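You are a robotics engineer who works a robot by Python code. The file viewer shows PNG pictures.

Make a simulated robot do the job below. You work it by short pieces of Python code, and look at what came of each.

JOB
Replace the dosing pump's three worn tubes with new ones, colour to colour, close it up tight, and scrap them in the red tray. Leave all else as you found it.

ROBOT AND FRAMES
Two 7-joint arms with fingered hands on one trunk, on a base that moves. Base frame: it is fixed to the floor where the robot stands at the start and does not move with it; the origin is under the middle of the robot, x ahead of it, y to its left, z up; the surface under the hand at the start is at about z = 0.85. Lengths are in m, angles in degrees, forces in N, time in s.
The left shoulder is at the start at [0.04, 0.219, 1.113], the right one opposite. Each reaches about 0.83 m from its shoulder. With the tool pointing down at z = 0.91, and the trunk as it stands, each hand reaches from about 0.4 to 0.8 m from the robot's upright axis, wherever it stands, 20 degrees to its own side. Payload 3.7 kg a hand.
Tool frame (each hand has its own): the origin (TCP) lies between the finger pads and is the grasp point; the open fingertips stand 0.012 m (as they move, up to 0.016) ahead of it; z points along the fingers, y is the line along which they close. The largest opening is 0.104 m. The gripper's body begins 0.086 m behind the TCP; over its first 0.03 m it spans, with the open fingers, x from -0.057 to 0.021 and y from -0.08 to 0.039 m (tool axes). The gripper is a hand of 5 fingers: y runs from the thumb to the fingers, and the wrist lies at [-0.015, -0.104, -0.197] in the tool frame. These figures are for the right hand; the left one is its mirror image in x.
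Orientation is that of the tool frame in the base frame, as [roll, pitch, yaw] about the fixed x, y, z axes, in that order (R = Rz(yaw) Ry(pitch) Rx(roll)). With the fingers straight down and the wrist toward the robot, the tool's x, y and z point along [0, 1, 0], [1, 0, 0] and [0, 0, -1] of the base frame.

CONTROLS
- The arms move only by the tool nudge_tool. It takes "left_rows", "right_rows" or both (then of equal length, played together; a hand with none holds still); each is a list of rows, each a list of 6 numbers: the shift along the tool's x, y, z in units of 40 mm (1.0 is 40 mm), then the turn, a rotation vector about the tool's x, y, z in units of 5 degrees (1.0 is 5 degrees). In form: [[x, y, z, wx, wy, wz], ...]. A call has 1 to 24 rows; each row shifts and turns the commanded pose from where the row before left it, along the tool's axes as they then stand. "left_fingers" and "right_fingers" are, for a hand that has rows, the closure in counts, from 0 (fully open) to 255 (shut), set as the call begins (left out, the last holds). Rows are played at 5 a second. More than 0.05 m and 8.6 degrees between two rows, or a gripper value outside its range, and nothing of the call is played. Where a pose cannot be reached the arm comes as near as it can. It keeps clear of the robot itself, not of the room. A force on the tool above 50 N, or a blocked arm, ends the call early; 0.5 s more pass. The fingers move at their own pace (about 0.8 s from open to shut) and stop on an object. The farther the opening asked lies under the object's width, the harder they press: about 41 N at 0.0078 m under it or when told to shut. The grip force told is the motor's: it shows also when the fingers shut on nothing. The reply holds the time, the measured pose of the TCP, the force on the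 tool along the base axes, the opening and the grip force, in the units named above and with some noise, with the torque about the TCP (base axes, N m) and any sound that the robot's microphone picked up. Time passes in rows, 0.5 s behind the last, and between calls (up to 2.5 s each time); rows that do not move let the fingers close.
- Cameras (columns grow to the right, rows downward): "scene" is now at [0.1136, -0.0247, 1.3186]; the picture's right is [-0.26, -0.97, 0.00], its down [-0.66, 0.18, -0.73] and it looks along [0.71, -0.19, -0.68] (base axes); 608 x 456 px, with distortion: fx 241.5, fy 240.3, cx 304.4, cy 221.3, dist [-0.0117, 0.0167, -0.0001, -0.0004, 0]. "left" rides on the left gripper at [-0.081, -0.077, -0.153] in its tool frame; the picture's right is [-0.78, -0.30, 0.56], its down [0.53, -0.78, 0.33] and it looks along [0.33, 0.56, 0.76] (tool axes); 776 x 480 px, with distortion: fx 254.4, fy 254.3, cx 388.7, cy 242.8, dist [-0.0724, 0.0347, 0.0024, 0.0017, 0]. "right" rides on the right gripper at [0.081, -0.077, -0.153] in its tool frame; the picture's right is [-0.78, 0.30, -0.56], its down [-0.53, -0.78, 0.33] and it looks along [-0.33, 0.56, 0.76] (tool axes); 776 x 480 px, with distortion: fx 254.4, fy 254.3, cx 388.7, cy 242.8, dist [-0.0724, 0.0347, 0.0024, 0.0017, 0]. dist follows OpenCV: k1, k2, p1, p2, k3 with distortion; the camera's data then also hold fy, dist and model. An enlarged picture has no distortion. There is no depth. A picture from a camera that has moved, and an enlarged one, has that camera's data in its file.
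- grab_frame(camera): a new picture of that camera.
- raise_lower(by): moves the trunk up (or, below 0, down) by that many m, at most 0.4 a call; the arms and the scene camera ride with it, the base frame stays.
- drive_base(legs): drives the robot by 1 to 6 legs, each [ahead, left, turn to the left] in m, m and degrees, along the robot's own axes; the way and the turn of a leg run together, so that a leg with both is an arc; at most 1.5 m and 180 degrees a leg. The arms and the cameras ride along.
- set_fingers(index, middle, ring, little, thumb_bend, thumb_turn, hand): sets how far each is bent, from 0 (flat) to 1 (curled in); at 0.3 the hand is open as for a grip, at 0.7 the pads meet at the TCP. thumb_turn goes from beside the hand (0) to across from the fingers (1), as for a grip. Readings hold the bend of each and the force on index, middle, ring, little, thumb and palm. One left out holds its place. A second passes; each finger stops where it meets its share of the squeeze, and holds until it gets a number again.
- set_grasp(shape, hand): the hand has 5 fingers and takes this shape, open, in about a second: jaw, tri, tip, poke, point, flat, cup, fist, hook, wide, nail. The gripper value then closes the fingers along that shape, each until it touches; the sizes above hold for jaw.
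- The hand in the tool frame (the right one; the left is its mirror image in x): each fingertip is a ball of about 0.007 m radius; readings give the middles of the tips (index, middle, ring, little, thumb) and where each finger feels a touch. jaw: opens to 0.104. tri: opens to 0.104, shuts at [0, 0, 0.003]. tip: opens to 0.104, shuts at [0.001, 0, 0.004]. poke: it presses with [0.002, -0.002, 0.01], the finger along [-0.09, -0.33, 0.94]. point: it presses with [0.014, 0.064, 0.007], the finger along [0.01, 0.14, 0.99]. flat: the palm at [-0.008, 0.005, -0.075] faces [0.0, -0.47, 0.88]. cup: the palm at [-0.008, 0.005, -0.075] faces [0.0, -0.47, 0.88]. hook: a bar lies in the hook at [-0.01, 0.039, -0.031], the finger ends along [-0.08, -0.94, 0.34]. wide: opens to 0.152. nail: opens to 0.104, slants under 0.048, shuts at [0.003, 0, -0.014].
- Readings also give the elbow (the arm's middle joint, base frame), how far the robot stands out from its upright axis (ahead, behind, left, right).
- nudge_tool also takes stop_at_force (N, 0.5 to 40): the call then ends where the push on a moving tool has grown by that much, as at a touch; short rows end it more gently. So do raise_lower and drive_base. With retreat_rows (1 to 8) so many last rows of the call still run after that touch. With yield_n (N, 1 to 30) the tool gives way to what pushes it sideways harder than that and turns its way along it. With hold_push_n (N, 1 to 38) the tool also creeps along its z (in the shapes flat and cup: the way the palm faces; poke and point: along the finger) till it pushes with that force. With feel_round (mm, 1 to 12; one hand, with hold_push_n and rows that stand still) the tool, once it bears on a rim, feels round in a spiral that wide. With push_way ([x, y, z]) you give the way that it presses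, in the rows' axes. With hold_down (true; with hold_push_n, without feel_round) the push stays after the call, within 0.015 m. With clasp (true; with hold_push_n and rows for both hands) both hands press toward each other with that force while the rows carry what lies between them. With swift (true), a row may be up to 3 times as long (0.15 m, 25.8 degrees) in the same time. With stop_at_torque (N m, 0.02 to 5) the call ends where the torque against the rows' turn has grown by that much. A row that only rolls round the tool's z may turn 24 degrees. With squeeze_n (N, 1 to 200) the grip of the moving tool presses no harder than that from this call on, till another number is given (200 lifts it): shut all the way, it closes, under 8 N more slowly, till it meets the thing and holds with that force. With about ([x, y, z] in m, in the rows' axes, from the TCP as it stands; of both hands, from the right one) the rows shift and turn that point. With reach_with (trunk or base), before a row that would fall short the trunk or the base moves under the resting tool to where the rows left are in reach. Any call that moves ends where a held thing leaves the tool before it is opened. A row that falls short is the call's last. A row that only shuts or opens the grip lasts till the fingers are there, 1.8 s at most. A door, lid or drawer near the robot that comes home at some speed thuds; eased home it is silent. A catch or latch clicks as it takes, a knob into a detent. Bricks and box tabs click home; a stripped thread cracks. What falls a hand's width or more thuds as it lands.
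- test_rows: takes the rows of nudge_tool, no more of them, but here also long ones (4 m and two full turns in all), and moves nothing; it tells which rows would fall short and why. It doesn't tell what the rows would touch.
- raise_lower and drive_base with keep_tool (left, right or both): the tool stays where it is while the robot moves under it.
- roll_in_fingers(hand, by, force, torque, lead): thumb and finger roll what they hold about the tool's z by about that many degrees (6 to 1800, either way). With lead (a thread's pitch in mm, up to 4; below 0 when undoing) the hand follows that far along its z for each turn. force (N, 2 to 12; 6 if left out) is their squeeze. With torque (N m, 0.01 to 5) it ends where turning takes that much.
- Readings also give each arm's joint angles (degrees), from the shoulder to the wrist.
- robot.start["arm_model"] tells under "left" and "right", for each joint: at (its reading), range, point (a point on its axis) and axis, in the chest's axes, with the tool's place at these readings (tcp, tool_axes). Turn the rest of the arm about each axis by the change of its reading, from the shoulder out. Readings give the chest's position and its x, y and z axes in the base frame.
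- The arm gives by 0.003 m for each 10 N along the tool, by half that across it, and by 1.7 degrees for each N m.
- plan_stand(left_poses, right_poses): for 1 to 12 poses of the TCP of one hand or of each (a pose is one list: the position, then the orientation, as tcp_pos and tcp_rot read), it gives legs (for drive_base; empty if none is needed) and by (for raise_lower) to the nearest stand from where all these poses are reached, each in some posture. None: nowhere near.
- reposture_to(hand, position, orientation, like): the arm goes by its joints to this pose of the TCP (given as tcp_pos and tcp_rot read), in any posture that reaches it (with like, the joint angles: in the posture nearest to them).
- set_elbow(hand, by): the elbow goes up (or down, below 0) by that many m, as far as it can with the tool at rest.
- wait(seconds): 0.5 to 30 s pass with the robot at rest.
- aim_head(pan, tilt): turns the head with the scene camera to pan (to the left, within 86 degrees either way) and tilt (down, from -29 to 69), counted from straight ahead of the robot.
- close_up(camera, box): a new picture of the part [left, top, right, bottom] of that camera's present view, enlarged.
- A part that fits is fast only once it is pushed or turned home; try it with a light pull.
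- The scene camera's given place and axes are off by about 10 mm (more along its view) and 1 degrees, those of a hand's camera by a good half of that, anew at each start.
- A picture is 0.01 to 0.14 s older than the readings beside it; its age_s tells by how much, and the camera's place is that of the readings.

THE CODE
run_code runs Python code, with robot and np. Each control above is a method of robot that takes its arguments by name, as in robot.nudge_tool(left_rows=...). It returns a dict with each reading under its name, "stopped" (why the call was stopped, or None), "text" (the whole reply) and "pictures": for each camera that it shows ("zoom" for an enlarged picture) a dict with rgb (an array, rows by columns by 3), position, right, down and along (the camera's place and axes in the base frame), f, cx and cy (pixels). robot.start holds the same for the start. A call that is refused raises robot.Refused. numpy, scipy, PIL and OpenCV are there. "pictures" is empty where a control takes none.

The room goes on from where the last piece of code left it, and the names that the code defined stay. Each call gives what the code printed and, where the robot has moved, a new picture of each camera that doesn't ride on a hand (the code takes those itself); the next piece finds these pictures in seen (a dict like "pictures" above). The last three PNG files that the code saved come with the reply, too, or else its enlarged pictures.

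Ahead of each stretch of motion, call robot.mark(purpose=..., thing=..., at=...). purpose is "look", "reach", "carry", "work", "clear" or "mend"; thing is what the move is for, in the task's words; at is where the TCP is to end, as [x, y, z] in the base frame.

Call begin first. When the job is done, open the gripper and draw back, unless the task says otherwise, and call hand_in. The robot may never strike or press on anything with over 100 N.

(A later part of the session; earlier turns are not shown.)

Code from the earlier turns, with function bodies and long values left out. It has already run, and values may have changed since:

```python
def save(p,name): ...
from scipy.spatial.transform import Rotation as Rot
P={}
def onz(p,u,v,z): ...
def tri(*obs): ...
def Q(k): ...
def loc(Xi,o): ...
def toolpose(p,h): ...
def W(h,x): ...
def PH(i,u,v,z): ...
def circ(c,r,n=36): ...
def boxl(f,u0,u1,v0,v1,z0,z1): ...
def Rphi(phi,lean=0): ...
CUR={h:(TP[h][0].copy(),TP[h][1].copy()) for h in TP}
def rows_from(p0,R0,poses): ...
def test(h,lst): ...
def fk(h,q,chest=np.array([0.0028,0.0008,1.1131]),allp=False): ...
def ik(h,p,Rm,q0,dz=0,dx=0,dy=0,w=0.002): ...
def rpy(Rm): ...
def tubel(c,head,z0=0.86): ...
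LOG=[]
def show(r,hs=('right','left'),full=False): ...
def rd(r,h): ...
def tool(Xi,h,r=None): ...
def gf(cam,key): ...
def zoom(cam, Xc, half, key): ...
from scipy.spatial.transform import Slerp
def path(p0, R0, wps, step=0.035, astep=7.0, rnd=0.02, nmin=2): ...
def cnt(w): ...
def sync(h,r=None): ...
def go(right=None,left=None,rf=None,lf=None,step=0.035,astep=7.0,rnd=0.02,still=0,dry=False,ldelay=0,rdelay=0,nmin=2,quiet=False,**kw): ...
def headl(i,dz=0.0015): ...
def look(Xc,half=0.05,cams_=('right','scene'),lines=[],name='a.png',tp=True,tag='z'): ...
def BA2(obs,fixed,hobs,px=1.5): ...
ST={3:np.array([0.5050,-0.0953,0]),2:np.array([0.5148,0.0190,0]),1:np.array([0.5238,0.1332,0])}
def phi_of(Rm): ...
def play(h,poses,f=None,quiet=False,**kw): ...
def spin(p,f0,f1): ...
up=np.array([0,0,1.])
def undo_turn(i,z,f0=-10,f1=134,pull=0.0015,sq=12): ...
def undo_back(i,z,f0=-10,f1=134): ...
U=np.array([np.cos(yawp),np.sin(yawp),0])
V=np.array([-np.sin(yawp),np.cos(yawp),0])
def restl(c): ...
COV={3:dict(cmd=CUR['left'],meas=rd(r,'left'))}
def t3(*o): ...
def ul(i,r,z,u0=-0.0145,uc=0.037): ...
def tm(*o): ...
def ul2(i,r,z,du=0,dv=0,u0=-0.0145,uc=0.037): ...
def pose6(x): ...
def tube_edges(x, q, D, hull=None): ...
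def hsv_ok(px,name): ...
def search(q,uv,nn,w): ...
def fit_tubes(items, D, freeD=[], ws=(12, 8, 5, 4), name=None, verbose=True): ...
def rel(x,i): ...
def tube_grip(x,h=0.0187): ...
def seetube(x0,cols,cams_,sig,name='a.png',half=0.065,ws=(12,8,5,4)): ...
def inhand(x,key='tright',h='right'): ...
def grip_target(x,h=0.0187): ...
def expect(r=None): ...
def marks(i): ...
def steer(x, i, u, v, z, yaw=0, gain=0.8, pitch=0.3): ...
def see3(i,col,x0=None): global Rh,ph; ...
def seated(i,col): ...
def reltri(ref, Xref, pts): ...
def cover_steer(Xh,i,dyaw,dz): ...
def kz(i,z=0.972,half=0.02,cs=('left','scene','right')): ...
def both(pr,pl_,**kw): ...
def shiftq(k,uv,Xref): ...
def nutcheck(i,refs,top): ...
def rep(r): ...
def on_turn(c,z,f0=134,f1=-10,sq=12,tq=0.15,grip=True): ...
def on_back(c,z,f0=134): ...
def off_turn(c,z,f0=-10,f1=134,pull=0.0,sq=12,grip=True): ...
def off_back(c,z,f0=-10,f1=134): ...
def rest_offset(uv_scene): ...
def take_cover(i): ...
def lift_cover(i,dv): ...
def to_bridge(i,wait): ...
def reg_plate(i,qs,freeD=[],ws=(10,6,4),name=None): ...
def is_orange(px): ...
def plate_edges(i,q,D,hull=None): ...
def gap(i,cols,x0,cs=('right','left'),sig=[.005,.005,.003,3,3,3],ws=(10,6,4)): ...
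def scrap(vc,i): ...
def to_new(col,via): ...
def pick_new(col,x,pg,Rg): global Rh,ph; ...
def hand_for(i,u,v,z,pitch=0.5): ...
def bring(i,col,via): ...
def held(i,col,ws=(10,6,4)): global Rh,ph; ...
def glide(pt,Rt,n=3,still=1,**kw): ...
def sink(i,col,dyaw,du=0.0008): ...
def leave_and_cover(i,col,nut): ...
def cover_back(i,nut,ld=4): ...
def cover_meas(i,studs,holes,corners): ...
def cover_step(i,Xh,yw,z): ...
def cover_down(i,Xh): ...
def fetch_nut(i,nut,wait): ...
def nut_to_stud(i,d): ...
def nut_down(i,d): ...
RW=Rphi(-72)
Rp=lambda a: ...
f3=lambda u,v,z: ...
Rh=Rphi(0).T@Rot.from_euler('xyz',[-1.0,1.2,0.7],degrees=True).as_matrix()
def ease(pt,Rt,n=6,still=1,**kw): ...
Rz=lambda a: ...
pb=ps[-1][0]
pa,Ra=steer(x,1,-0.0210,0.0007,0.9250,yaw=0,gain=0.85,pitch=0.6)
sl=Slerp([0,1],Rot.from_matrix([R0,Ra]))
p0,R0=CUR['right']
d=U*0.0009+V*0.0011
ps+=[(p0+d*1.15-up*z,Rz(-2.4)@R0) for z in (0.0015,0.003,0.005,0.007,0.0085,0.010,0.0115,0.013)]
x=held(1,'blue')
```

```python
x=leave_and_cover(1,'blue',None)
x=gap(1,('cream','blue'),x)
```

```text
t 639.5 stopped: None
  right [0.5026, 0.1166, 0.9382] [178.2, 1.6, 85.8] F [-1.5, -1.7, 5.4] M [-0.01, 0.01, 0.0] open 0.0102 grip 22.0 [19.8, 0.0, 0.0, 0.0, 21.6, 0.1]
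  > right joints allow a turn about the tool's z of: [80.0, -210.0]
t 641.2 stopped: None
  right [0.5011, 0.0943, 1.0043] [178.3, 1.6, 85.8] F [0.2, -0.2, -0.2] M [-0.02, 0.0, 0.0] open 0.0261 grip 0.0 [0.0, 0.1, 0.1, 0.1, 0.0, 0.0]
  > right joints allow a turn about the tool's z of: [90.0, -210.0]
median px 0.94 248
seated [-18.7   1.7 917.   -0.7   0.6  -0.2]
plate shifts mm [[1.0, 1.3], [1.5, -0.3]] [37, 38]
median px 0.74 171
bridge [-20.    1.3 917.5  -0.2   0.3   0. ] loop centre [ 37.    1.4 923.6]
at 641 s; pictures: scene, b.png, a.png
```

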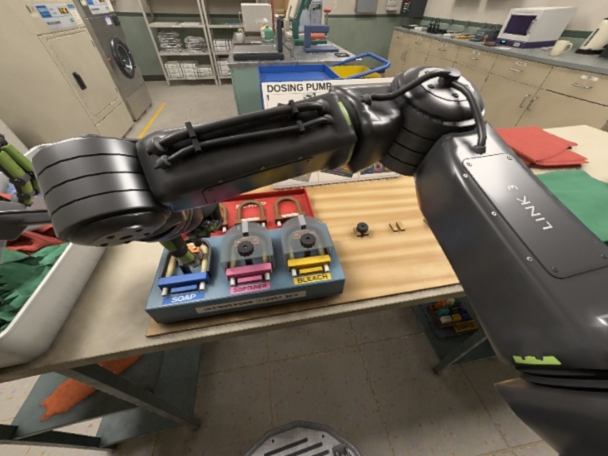

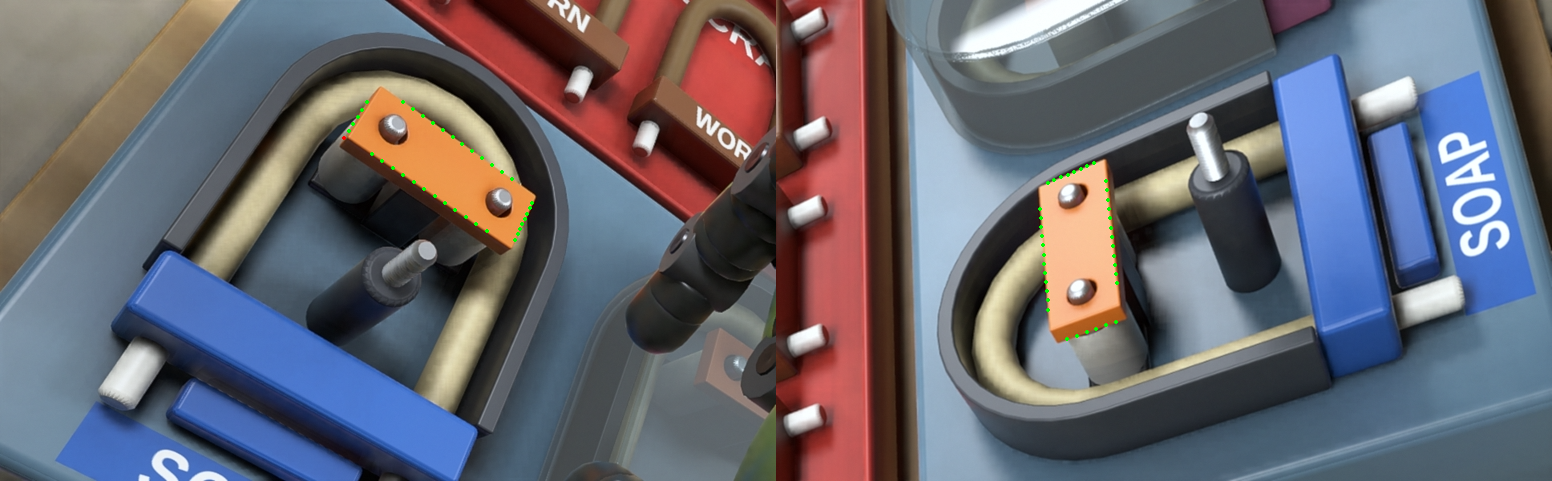

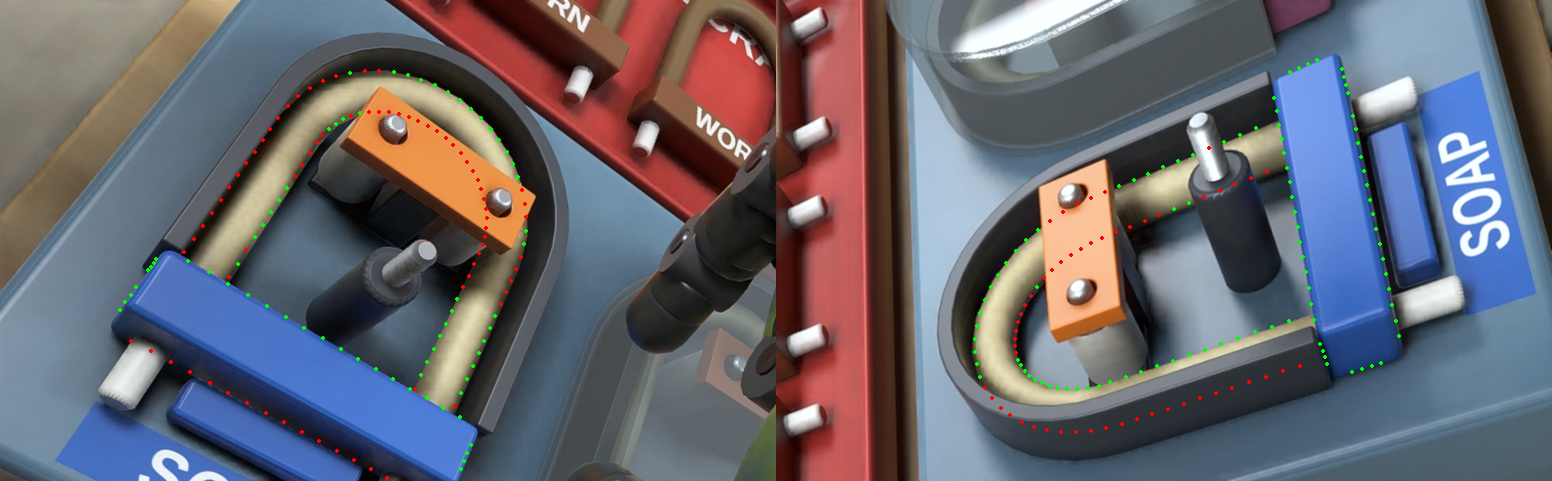

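```python
NUT1=np.array([0.5895,-0.2618,0.885])
sync('right');sync('left');pu,Ru=COV[1]['up']
robot.mark(purpose='carry',thing='cover of the soap head',at=[float(a) for a in COV[1]['cmd'][0]])
wl=[(pu+up*0.058,Ru),(pu+up*0.003,Ru)]
wr=[(np.array([0.508,0.04,1.02]),Rphi(6)),(np.array([0.555,-0.215,1.018]),Rphi(58)),(np.r_[NUT1[:2],0.925],Rphi(85))]
pl=go(right=wr,left=wl,dry=True,ldelay=4,rnd=0.012)
for a,b in zip(pl['right'],pl['left']): print(a[0].round(3),round(phi_of(a[1])),b[0].round(3),round(phi_of(b[1])))
```

```text
15 rows: ['every row is in reach']
[0.503 0.077 1.009] -1 [0.619 0.346 1.068] -72
[0.507 0.045 1.018] 5 [0.619 0.346 1.068] -72
[0.513 0.013 1.02 ] 12 [0.619 0.346 1.068] -72
[ 0.519 -0.02   1.02 ] 18 [0.619 0.346 1.068] -72
[ 0.525 -0.052  1.019] 25 [0.616 0.328 1.067] -74
[ 0.531 -0.085  1.019] 31 [0.61  0.297 1.065] -77
[ 0.537 -0.118  1.019] 38 [0.604 0.265 1.063] -80
[ 0.543 -0.15   1.019] 45 [0.598 0.234 1.061] -84
[ 0.549 -0.183  1.018] 51 [0.592 0.202 1.059] -87
[ 0.555 -0.214  1.016] 58 [0.586 0.171 1.057] -90
[ 0.564 -0.227  0.995] 65 [0.581 0.14  1.056] -94
[ 0.572 -0.238  0.972] 71 [0.579 0.129 1.034] -95
[ 0.581 -0.25   0.949] 78 [0.579 0.129 1.011] -95
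[ 0.587 -0.258  0.933] 83 [0.579 0.129 1.   ] -95
[ 0.59  -0.262  0.925] 85 [0.579 0.129 1.   ] -95
at 641 s; pictures: scene
```

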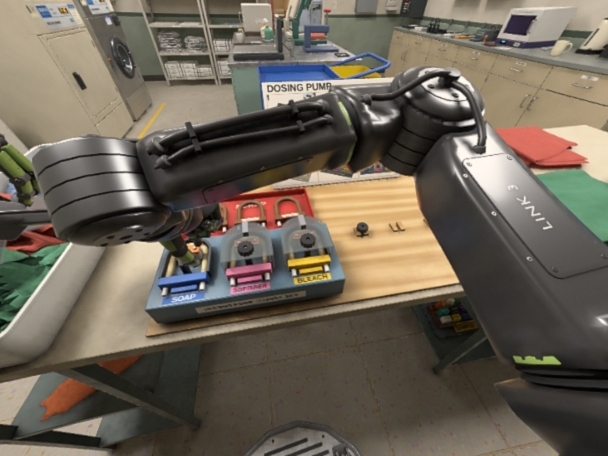

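```python
r=go(right=wr,left=wl,ldelay=4,rf=cnt(0.042),rnd=0.012,still=1)
kz(1,0.976,0.025,('left','scene'))
zoom('scene',PH(1,0.02,0,0.965),0.06,'covs');save(P['covs'],'b.png')
```

```text
t 645.3 stopped: None
  right [0.5893, -0.2609, 0.9261] [-180.0, -0.2, 174.8] F [-0.2, 0.0, 0.7] M [-0.01, 0.0, 0.01] open 0.041 grip 0.1 [0.1, 0.0, 0.0, 0.0, 0.0, 0.0]
  left [0.5791, 0.1284, 1.0004] [180.0, 0.1, -4.9] F [0.2, -0.2, -0.7] M [0.01, -0.01, 0.01] open 0.0058 grip 15.1 [6.3, 7.6, 0.0, 0.0, 14.0, 0.0]
  > left joints allow a turn about the tool's z of: [110.0, -230.0]
  > right joints allow a turn about the tool's z of: [220.0, -110.0]
   err right [-0.2  0.9  1.1] [ 0.   0.2 -0.2]
   err left [ 0.5 -0.5  0.4] [ 0.   0.1 -0.2]
at 645 s; pictures: scene, a.png, b.png
```

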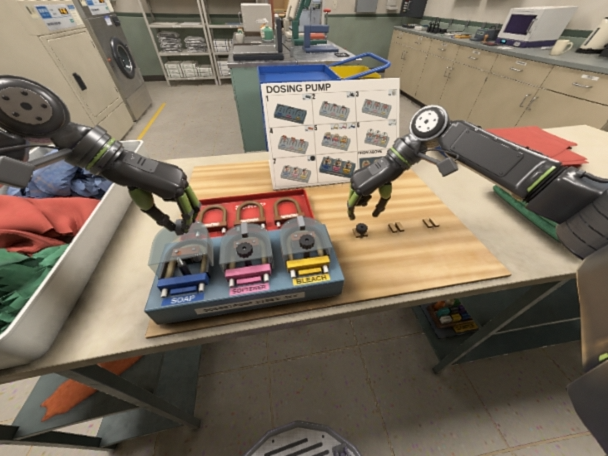

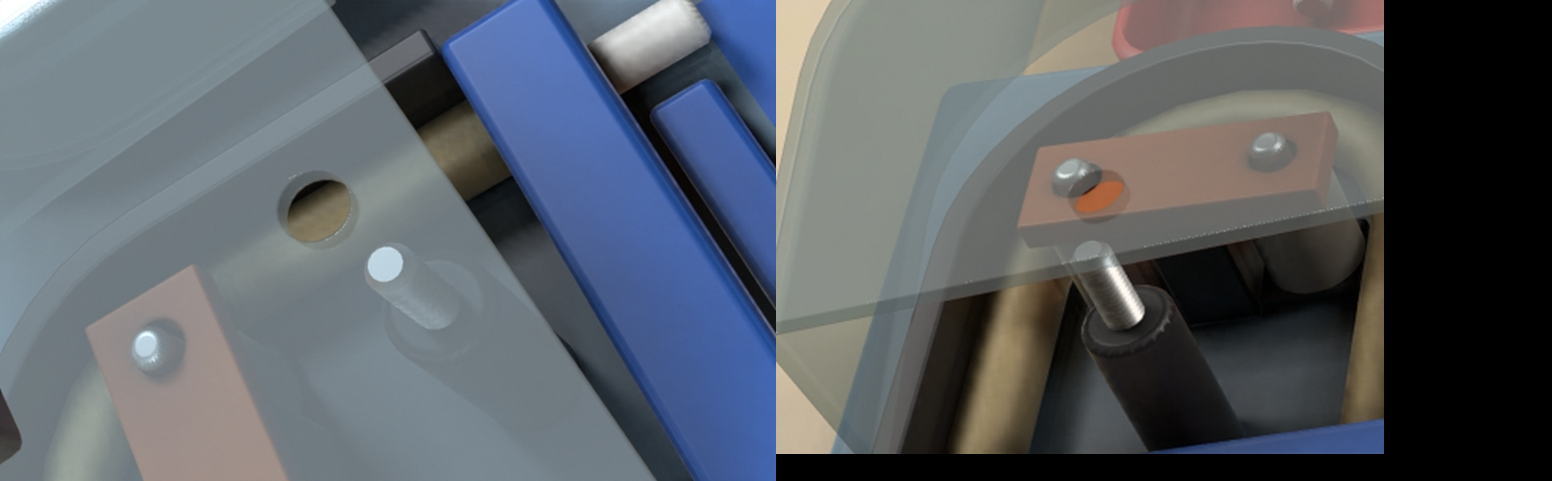

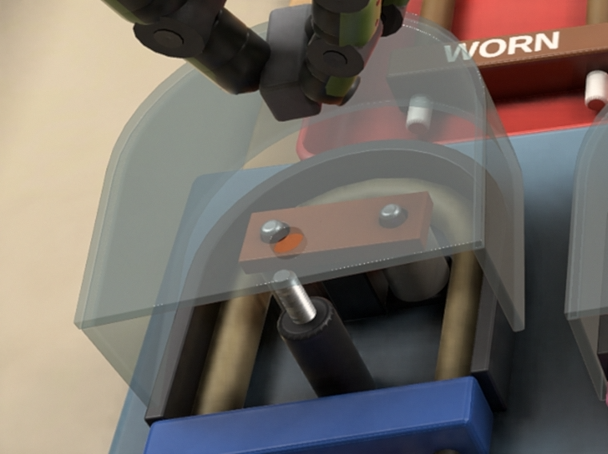

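```python
Xh,yw=cover_meas(1,{'kleft':(385,264),'kscene':(315,252)},{'kleft':(318,210),'kscene':(323,196)},[(75,324),(483,243)])
print(loc(onz(Q('covs'),285,276,0.9705),ST[1]))
```

```text
hole [  1.7  -4.4 981.1] [0.0, 0.0] corners [-15.4  41.  982.6] [ -7.1 -52.5 982.6] yaw 5.07
[0.0014 0.0003 0.9705]
at 645 s; pictures: none, as the robot has not moved
```

```python
sync('left')
cover_step(1,Xh,yw*0.95,0.9755)
```

```text
t 646.5 stopped: None
  left [0.576, 0.1287, 0.9941] [179.9, 0.3, -9.3] F [-0.4, 1.0, -0.9] M [0.02, -0.01, 0.0] open 0.0064 grip 15.8 [6.3, 7.8, 0.0, 0.1, 14.2, 0.0]
  > left joints allow a turn about the tool's z of: [110.0, -230.0]
at 647 s; pictures: scene, a.png, b.png
```

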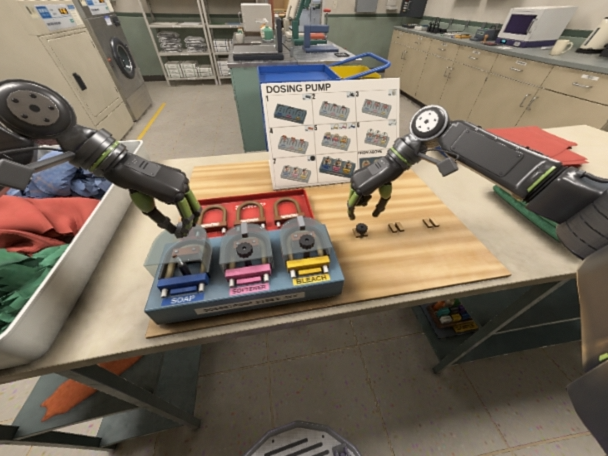

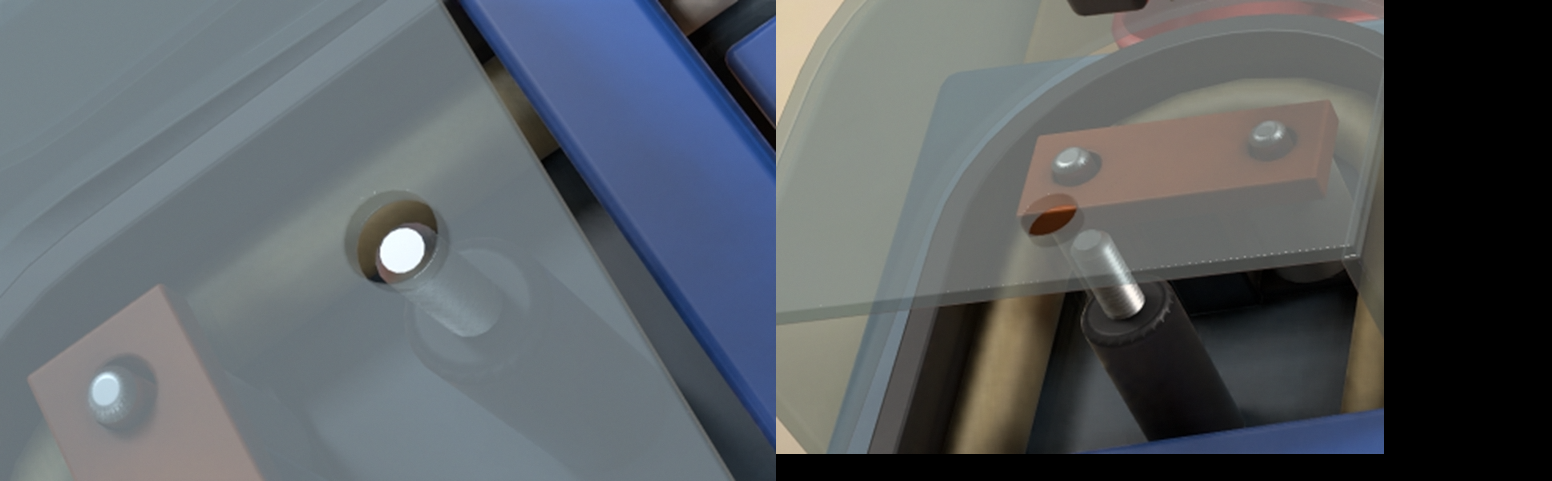

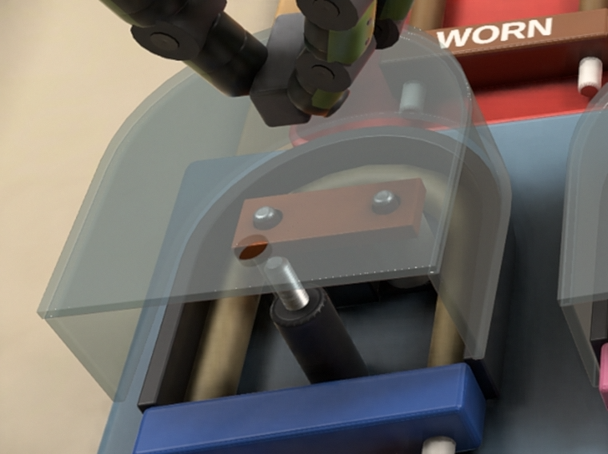

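```python
Xh,yw=cover_meas(1,{'kleft':(402,250),'kscene':(311,241)},{'kleft':(397,241),'kscene':(276,218)},[(38,313),(438,267)])
```

```text
hole [ -1.    2.6 977.7] [0.2, 0.2] corners [-11.9  50.  979.2] [-14.7 -43.4 979.2] yaw -1.68
at 647 s; pictures: none, as the robot has not moved
```

```python
pt,Rt=cover_steer(Xh,1,1.3,0);p0,R0=CUR['left'];pt=p0+(pt-p0)*0.85;sl=Slerp([0,1],Rot.from_matrix([R0,Rt]))
print(pt-p0)
ps=[(p0+(pt-p0)*t-up*z,sl(t).as_matrix()) for t,z in ((0.3,0.0005),(0.7,0.001),(1,0.002),(1,0.0035),(1,0.0055),(1,0.008),(1,0.0105))]
r=play('left',ps,stop_at_force=3)
kz(1,0.968,0.02,('left','scene'));zoom('scene',PH(1,0.02,0,0.955),0.06,'covs');save(P['covs'],'b.png')
```

```text
[ 0.0008 -0.0012  0.    ]
t 648.3 stopped: None
  left [0.5779, 0.1275, 0.9843] [-179.9, 0.1, -8.1] F [0.2, 1.0, -0.8] M [0.02, 0.0, 0.01] open 0.0065 grip 14.9 [6.4, 7.8, 0.0, 0.0, 14.3, 0.1]
  > left joints allow a turn about the tool's z of: [110.0, -230.0]
at 648 s; pictures: scene, a.png, b.png
```

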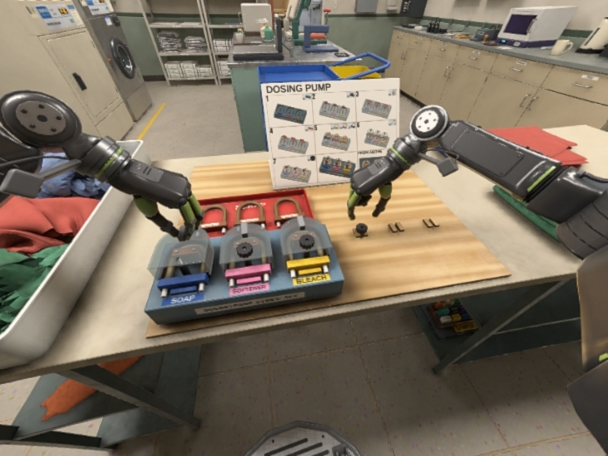

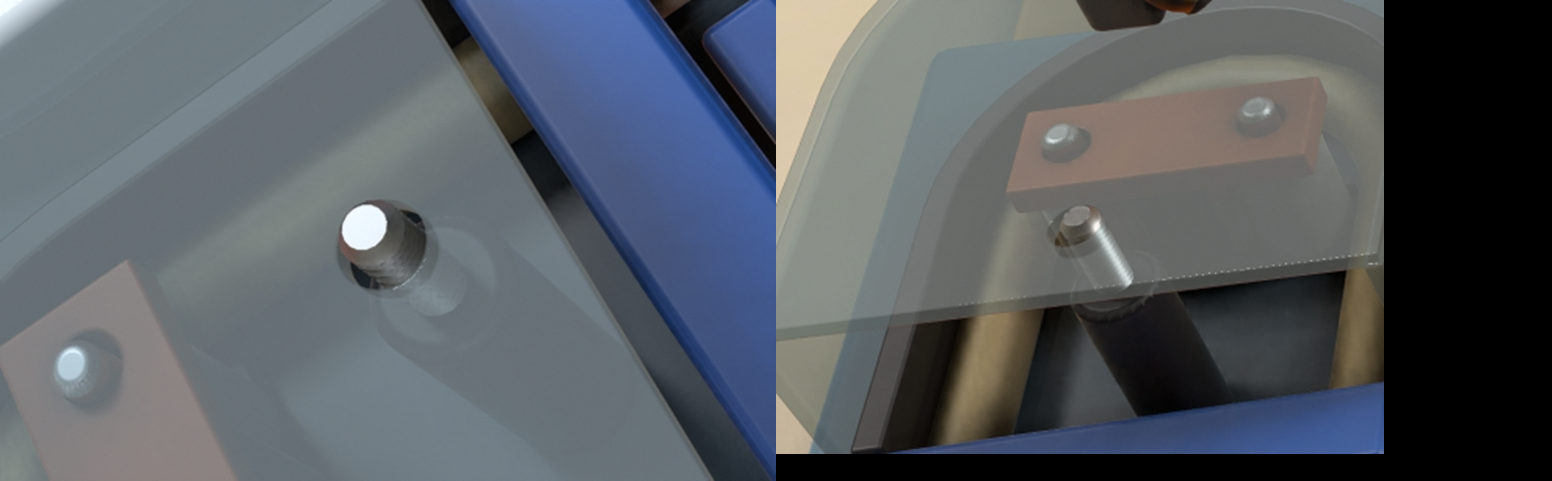

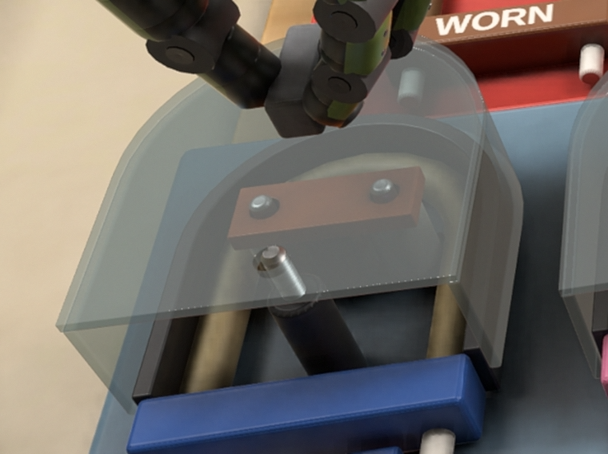

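```python
p0,R0=CUR['left'];pm=COV[1]['meas'][0];pn=rd(LOG[-1],'left')[0];print(pm,pn)
d=np.r_[(pm-pn)[:2]*0.7,0]
ps=[(p0+d*min(1,z/0.008)-up*z,R0) for z in (0.002,0.005,0.008,0.010,0.012,0.0135,0.015,0.0165,0.018)]
r=play('left',ps,stop_at_force=3.5)
kz(1,0.955,0.05,('left','scene'))
```

```text
[0.5792 0.1283 0.9715] [0.5779 0.1275 0.9843]
t 650.4 stopped: stopped in row 8 (left hand): the force on the tool changed by as much as was asked; the commanded pose now lies on the row's line, as far along as the tool got
  left [0.579, 0.1293, 0.9724] [-179.9, 0.1, -8.2] F [0.0, -0.9, 0.1] M [0.03, 0.02, 0.04] open 0.0066 grip 14.4 [6.7, 8.2, 0.0, 0.0, 14.1, 0.0]
  > left joints allow a turn about the tool's z of: [110.0, -230.0]
  > stopped in row 8 (left hand): the force on the tool changed by as much as was asked; the commanded pose now lies on the row's line, as far along as the tool got
at 650 s; pictures: scene, a.png
```

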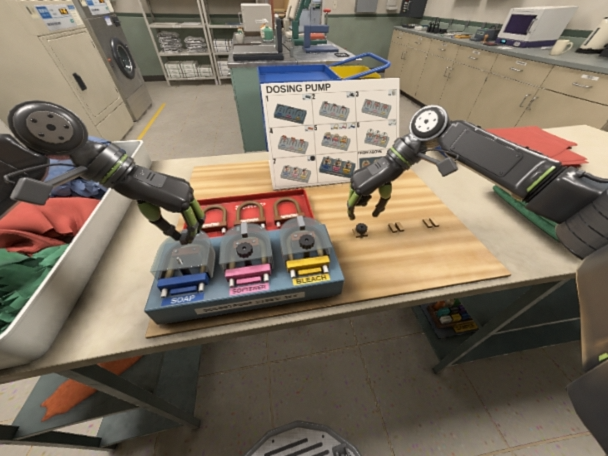

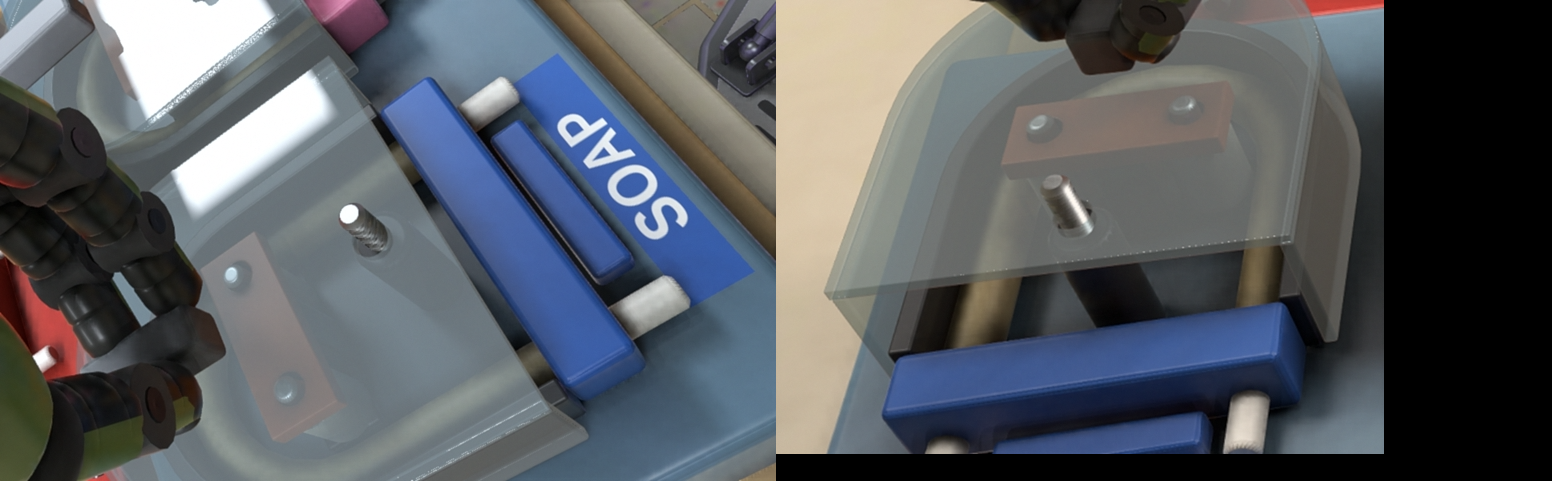

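```python
sync('right');pl0,RLc=CUR['left'];nut=NUT1
robot.mark(purpose='reach',thing='thumb nut of the soap head',at=[float(nut[0]),float(nut[1]),0.8825])
wl=[(pl0+up*0.065,RLc),(np.array([0.62,0.36,1.07]),RW)]
go(left=wl,dry=True)
wr=[(np.r_[nut[:2],0.905],Rphi(85)),(np.r_[nut[:2],0.8828],Rphi(85))]
r=both(path(*CUR['right'],wr,step=0.008,rnd=0.005),[CUR['left']]*2+path(*CUR['left'],wl),left_fingers=cnt(0.034))
look(nut,0.035,name='a.png')
look(PH(1,0.015,0,0.955),0.055,('left','scene'),name='b.png',tag='y',tp=False)
```

```text
11 rows: ['every row is in reach']
t 654.1 stopped: None
  right [0.5897, -0.2631, 0.8836] [-180.0, -0.2, 174.8] F [-1.0, 0.4, -0.5] M [0.02, 0.0, 0.0] open 0.041 grip 0.0 [0.1, 0.0, 0.1, 0.0, 0.1, 0.1]
  left [0.6189, 0.3592, 1.0696] [180.0, 0.0, 17.8] F [0.2, -0.1, 0.0] M [-0.05, 0.01, 0.0] open 0.0325 grip 0.1 [0.0, 0.0, 0.1, 0.0, 0.1, 0.0]
  > left joints allow a turn about the tool's z of: [30.0, -200.0]
  > right joints allow a turn about the tool's z of: [220.0, -110.0]
at 654 s; pictures: scene, a.png, b.png
```

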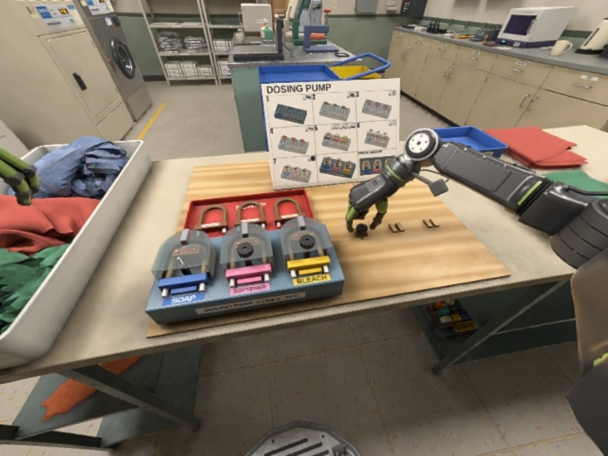

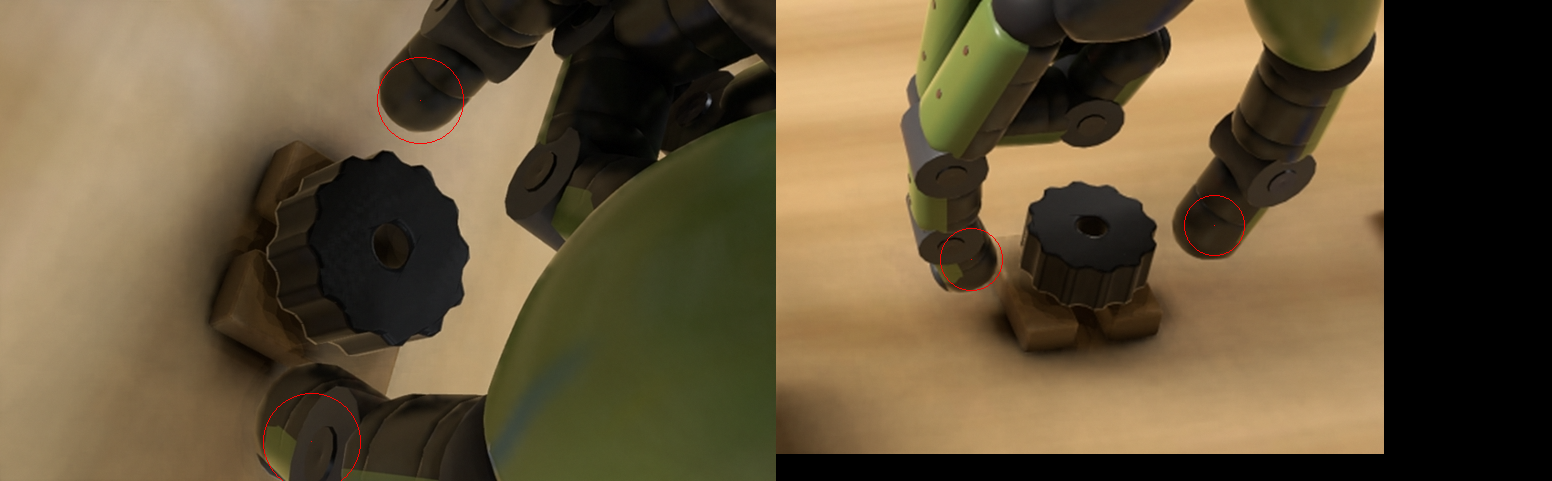

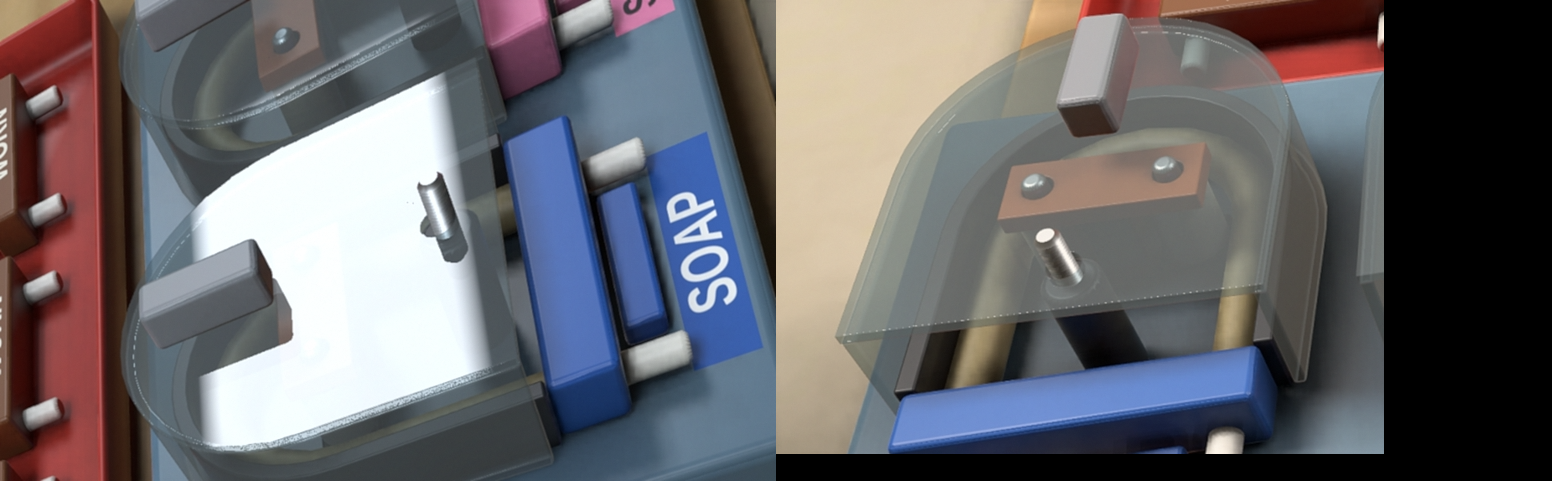

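```python
Xn,e=tri((Q('zright'),392,246),(Q('zscene'),316,225));print(Xn,e,onz(Q('zright'),392,246,0.885))
pt,Rt=toolpose(P['zright'],'right');print(pt,Rt.T@(onz(Q('zright'),392,246,0.885)-pt)*1000, tool(Xn,'right')*1000,LOG[-1]['right_fingertips'], CUR['right'][0])
```

```text
[ 0.5902 -0.2625  0.8848] [0.2, 0.2] [ 0.5898 -0.2627  0.885 ]
[ 0.5887 -0.2619  0.8835] [-1.1359 -0.717  -1.5065] [-0.3924  0.6515 -1.2065] [[0.0003, 0.028, 0.0041], [-0.0076, -0.0031, -0.0473], [-0.0249, -0.0077, -0.0558], [-0.0369, -0.0077, -0.0618], [-0.0002, -0.0287, 0.0033]] [ 0.5895 -0.2618  0.8828]
at 654 s; pictures: none, as the robot has not moved
```

```python
nut_to_stud(1,np.array([0.0005,0,-0.0006]))
```

```text
t 656.1 stopped: None
  right [0.5888, -0.2626, 0.8814] [-180.0, -0.2, 174.8] F [0.2, 0.6, -0.8] M [0.01, 0.0, -0.01] open 0.025 grip 11.7 [11.0, 0.0, 0.1, 0.0, 10.9, 0.2]
  > right joints allow a turn about the tool's z of: [220.0, -110.0]
[[0.0008, 0.017, 0.0035], [-0.0085, -0.0031, -0.056], [-0.0241, -0.0065, -0.0627], [-0.0356, -0.0078, -0.0692], [0.0, -0.0196, 0.0021]]
17 rows: ['every row is in reach']
t 660.7 stopped: None
  right [0.5245, 0.1308, 0.9924] [-179.9, 0.0, -136.3] F [0.6, 0.0, 0.3] M [0.02, 0.02, 0.0] open 0.025 grip 12.8 [11.0, 0.0, 0.0, 0.0, 11.0, 0.1]
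  > right joints allow a turn about the tool's z of: [200.0, -40.0]
   err right [ 0.7 -2.4 -0.6] [-0.1 -0.1 -0.3]
at 661 s; pictures: scene, a.png
```

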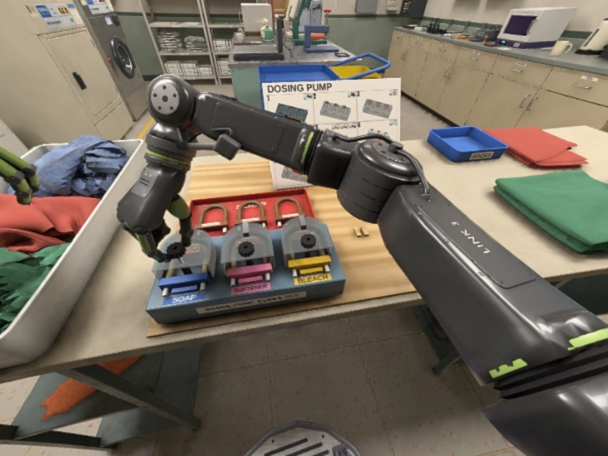

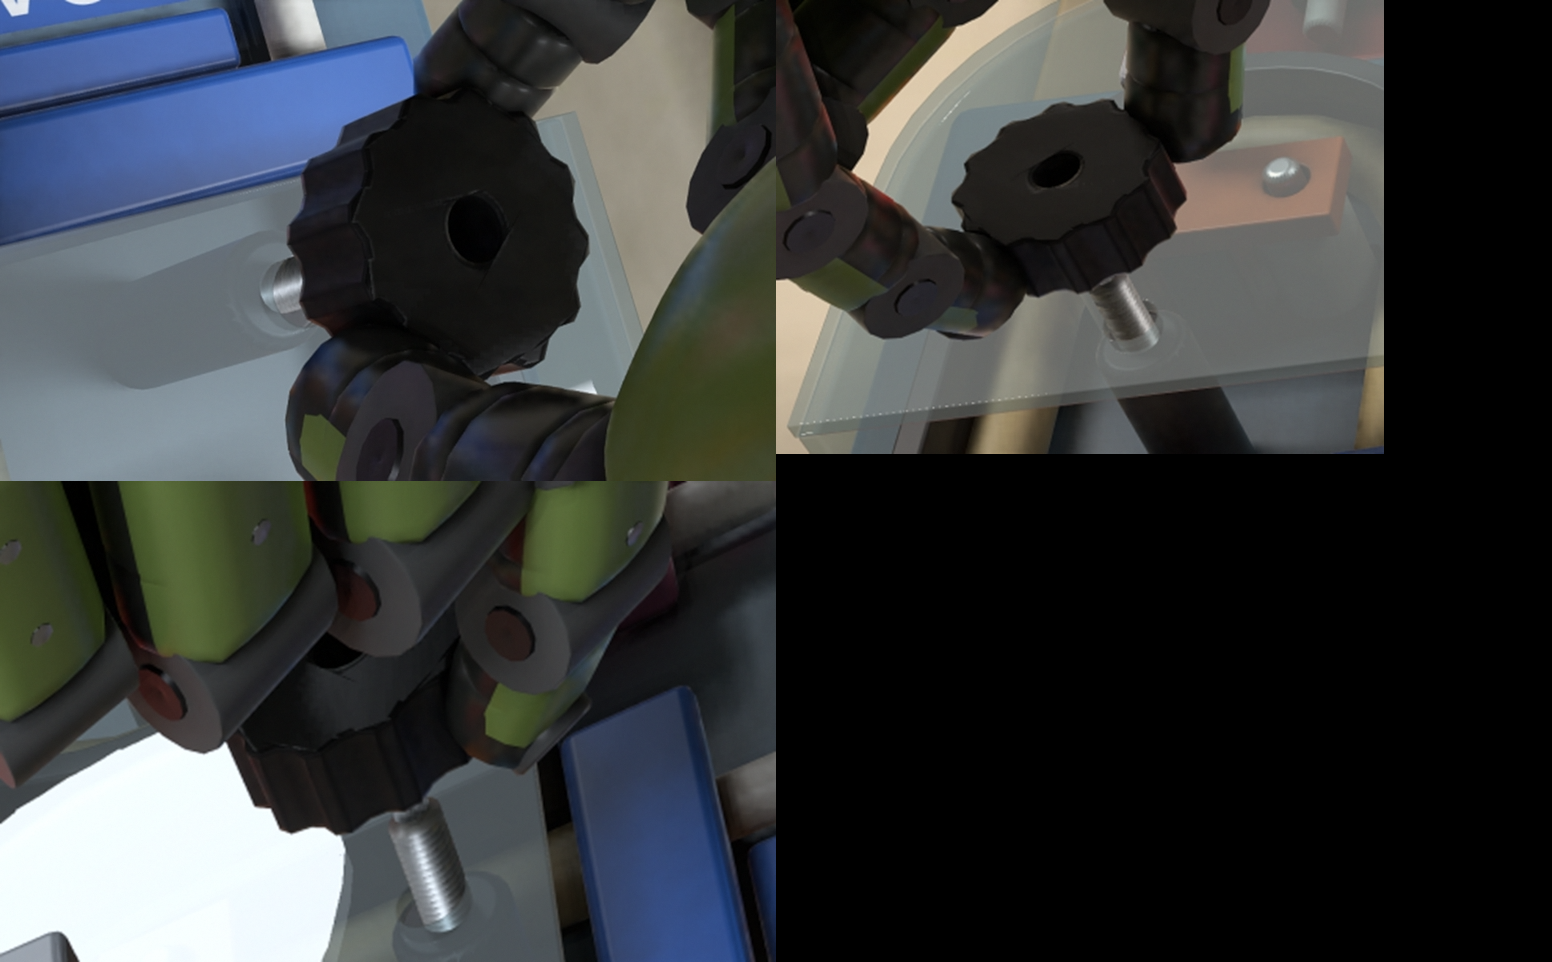

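```python
Xn=nutcheck(1,{'right':((274,289),0.955),'scene':((365,340),0.955),'left':((410,326),0.9705)},{'right':(477,229),'scene':(280,170),'left':(336,168)})
print(loc(rd(LOG[-1],'right')[0],ST[1])*1000)
```

```text
nut top [  1.1912  -0.0034 994.8301] [0.7, 0.7, 0.4]
[  0.8944  -2.3345 992.4   ]
at 661 s; pictures: a.png
```

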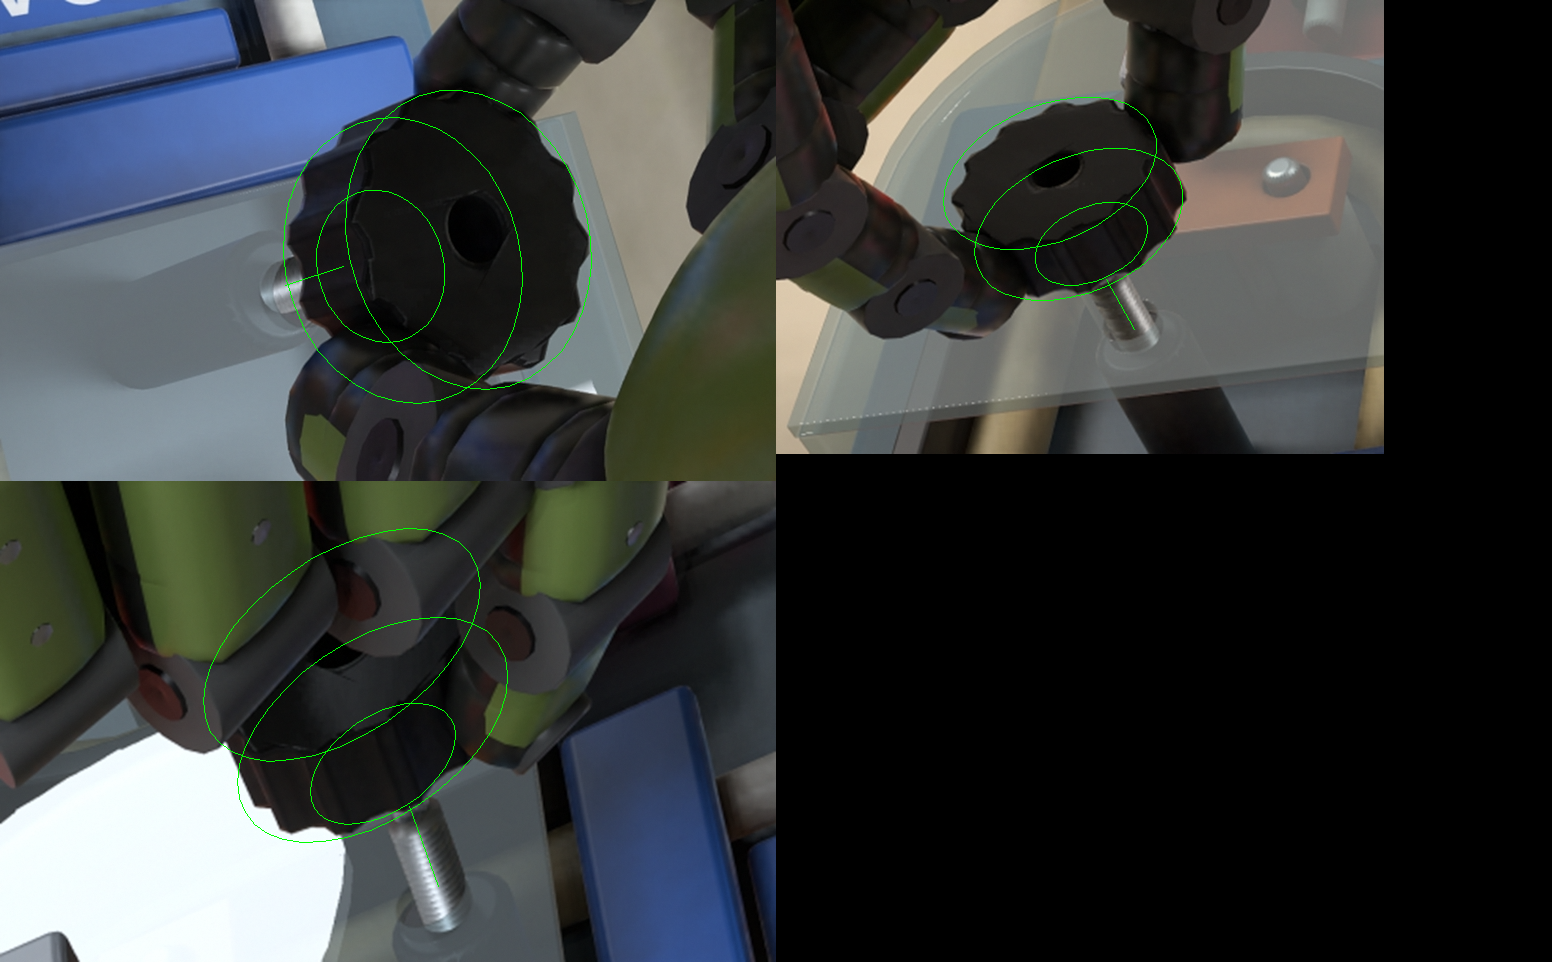

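```python
sync('right')
r=nut_down(1,-U*0.0010)
```

```text
t 663.1 stopped: stopped in row 9 (right hand): the force on the tool changed by as much as was asked; the commanded pose now lies on the row's line, as far along as the tool got
  right [0.5237, 0.1328, 0.9777] [-180.0, 0.0, -136.4] F [-0.1, 1.7, 0.5] M [0.03, 0.04, -0.01] open 0.025 grip 11.9 [12.0, 0.0, 0.1, 0.0, 10.9, 0.1]
  > right joints allow a turn about the tool's z of: [200.0, -40.0]
  > stopped in row 9 (right hand): the force on the tool changed by as much as was asked; the commanded pose now lies on the row's line, as far along as the tool got
at 663 s; pictures: scene, a.png
```

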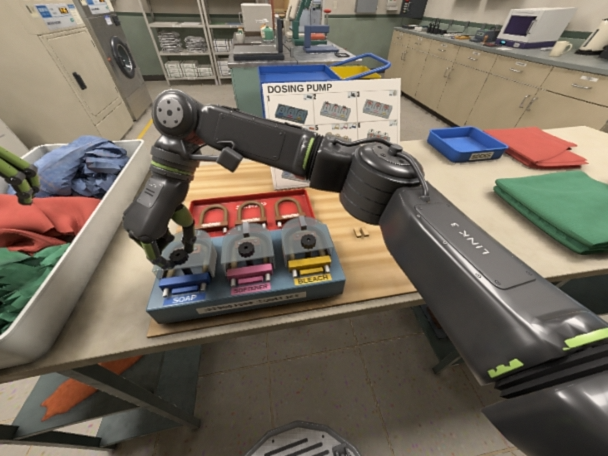

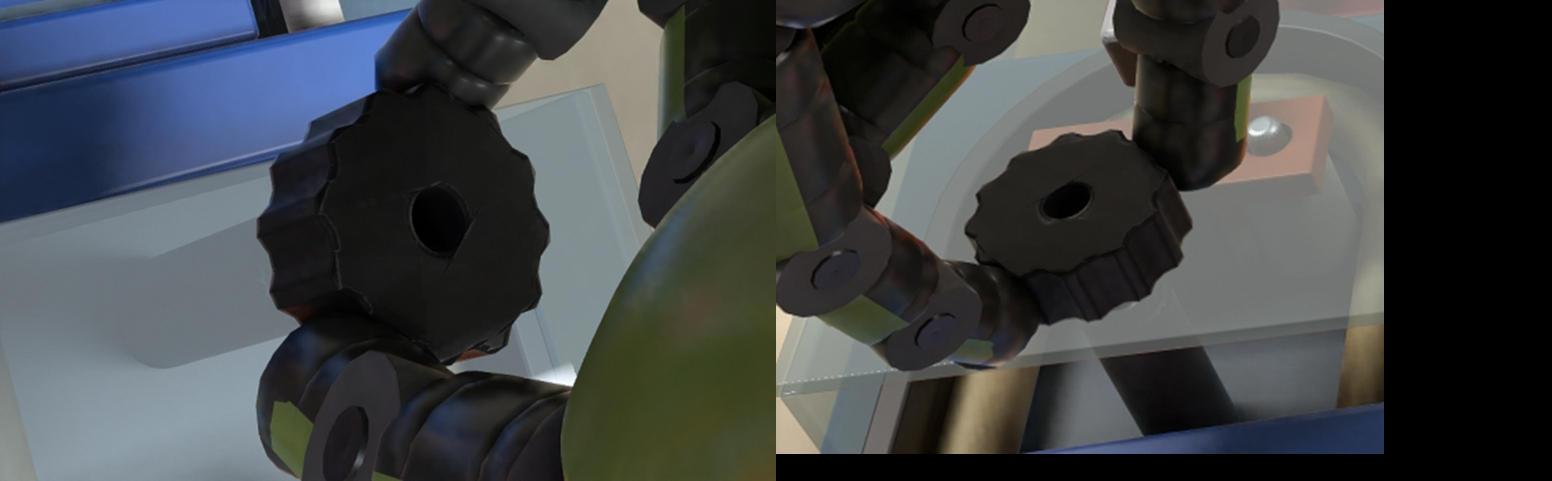

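```python
robot.mark(purpose='work',thing='thumb nut of the soap head',at=[0.5241,0.1332,0.9725])
c1=np.array([0.5241,0.1332]); zt=0.977
r=on_turn(c1,zt-0.0008,grip=False)
ns=1
while ns<4 and not r['stopped']:
    zt-=0.00042; on_back(c1,zt); r=on_turn(c1,zt-0.0006); ns+=1
kz(1,0.972,0.025,('right','scene'))
```

```text
t 665.3 None [0.5247, 0.1328, 0.9762] -9.8 F [0.9, 2.6, 2.1] M [-0.02, -0.03, 0.05] open 0.0244 []
t 671.4 None [0.5252, 0.1336, 0.9757] -9.4 F [2.0, 2.2, -0.6] M [0.0, -0.01, 0.06] open 0.0212 []
t 677.4 None [0.524, 0.1343, 0.9757] -9.8 F [3.7, 5.1, -0.1] M [0.03, 0.0, 0.03] open 0.022 []
t 684.4 None [0.524, 0.1349, 0.9768] -9.6 F [3.8, 4.8, -0.3] M [0.01, -0.01, 0.05] open 0.0216 []
at 684 s; pictures: scene, a.png
```

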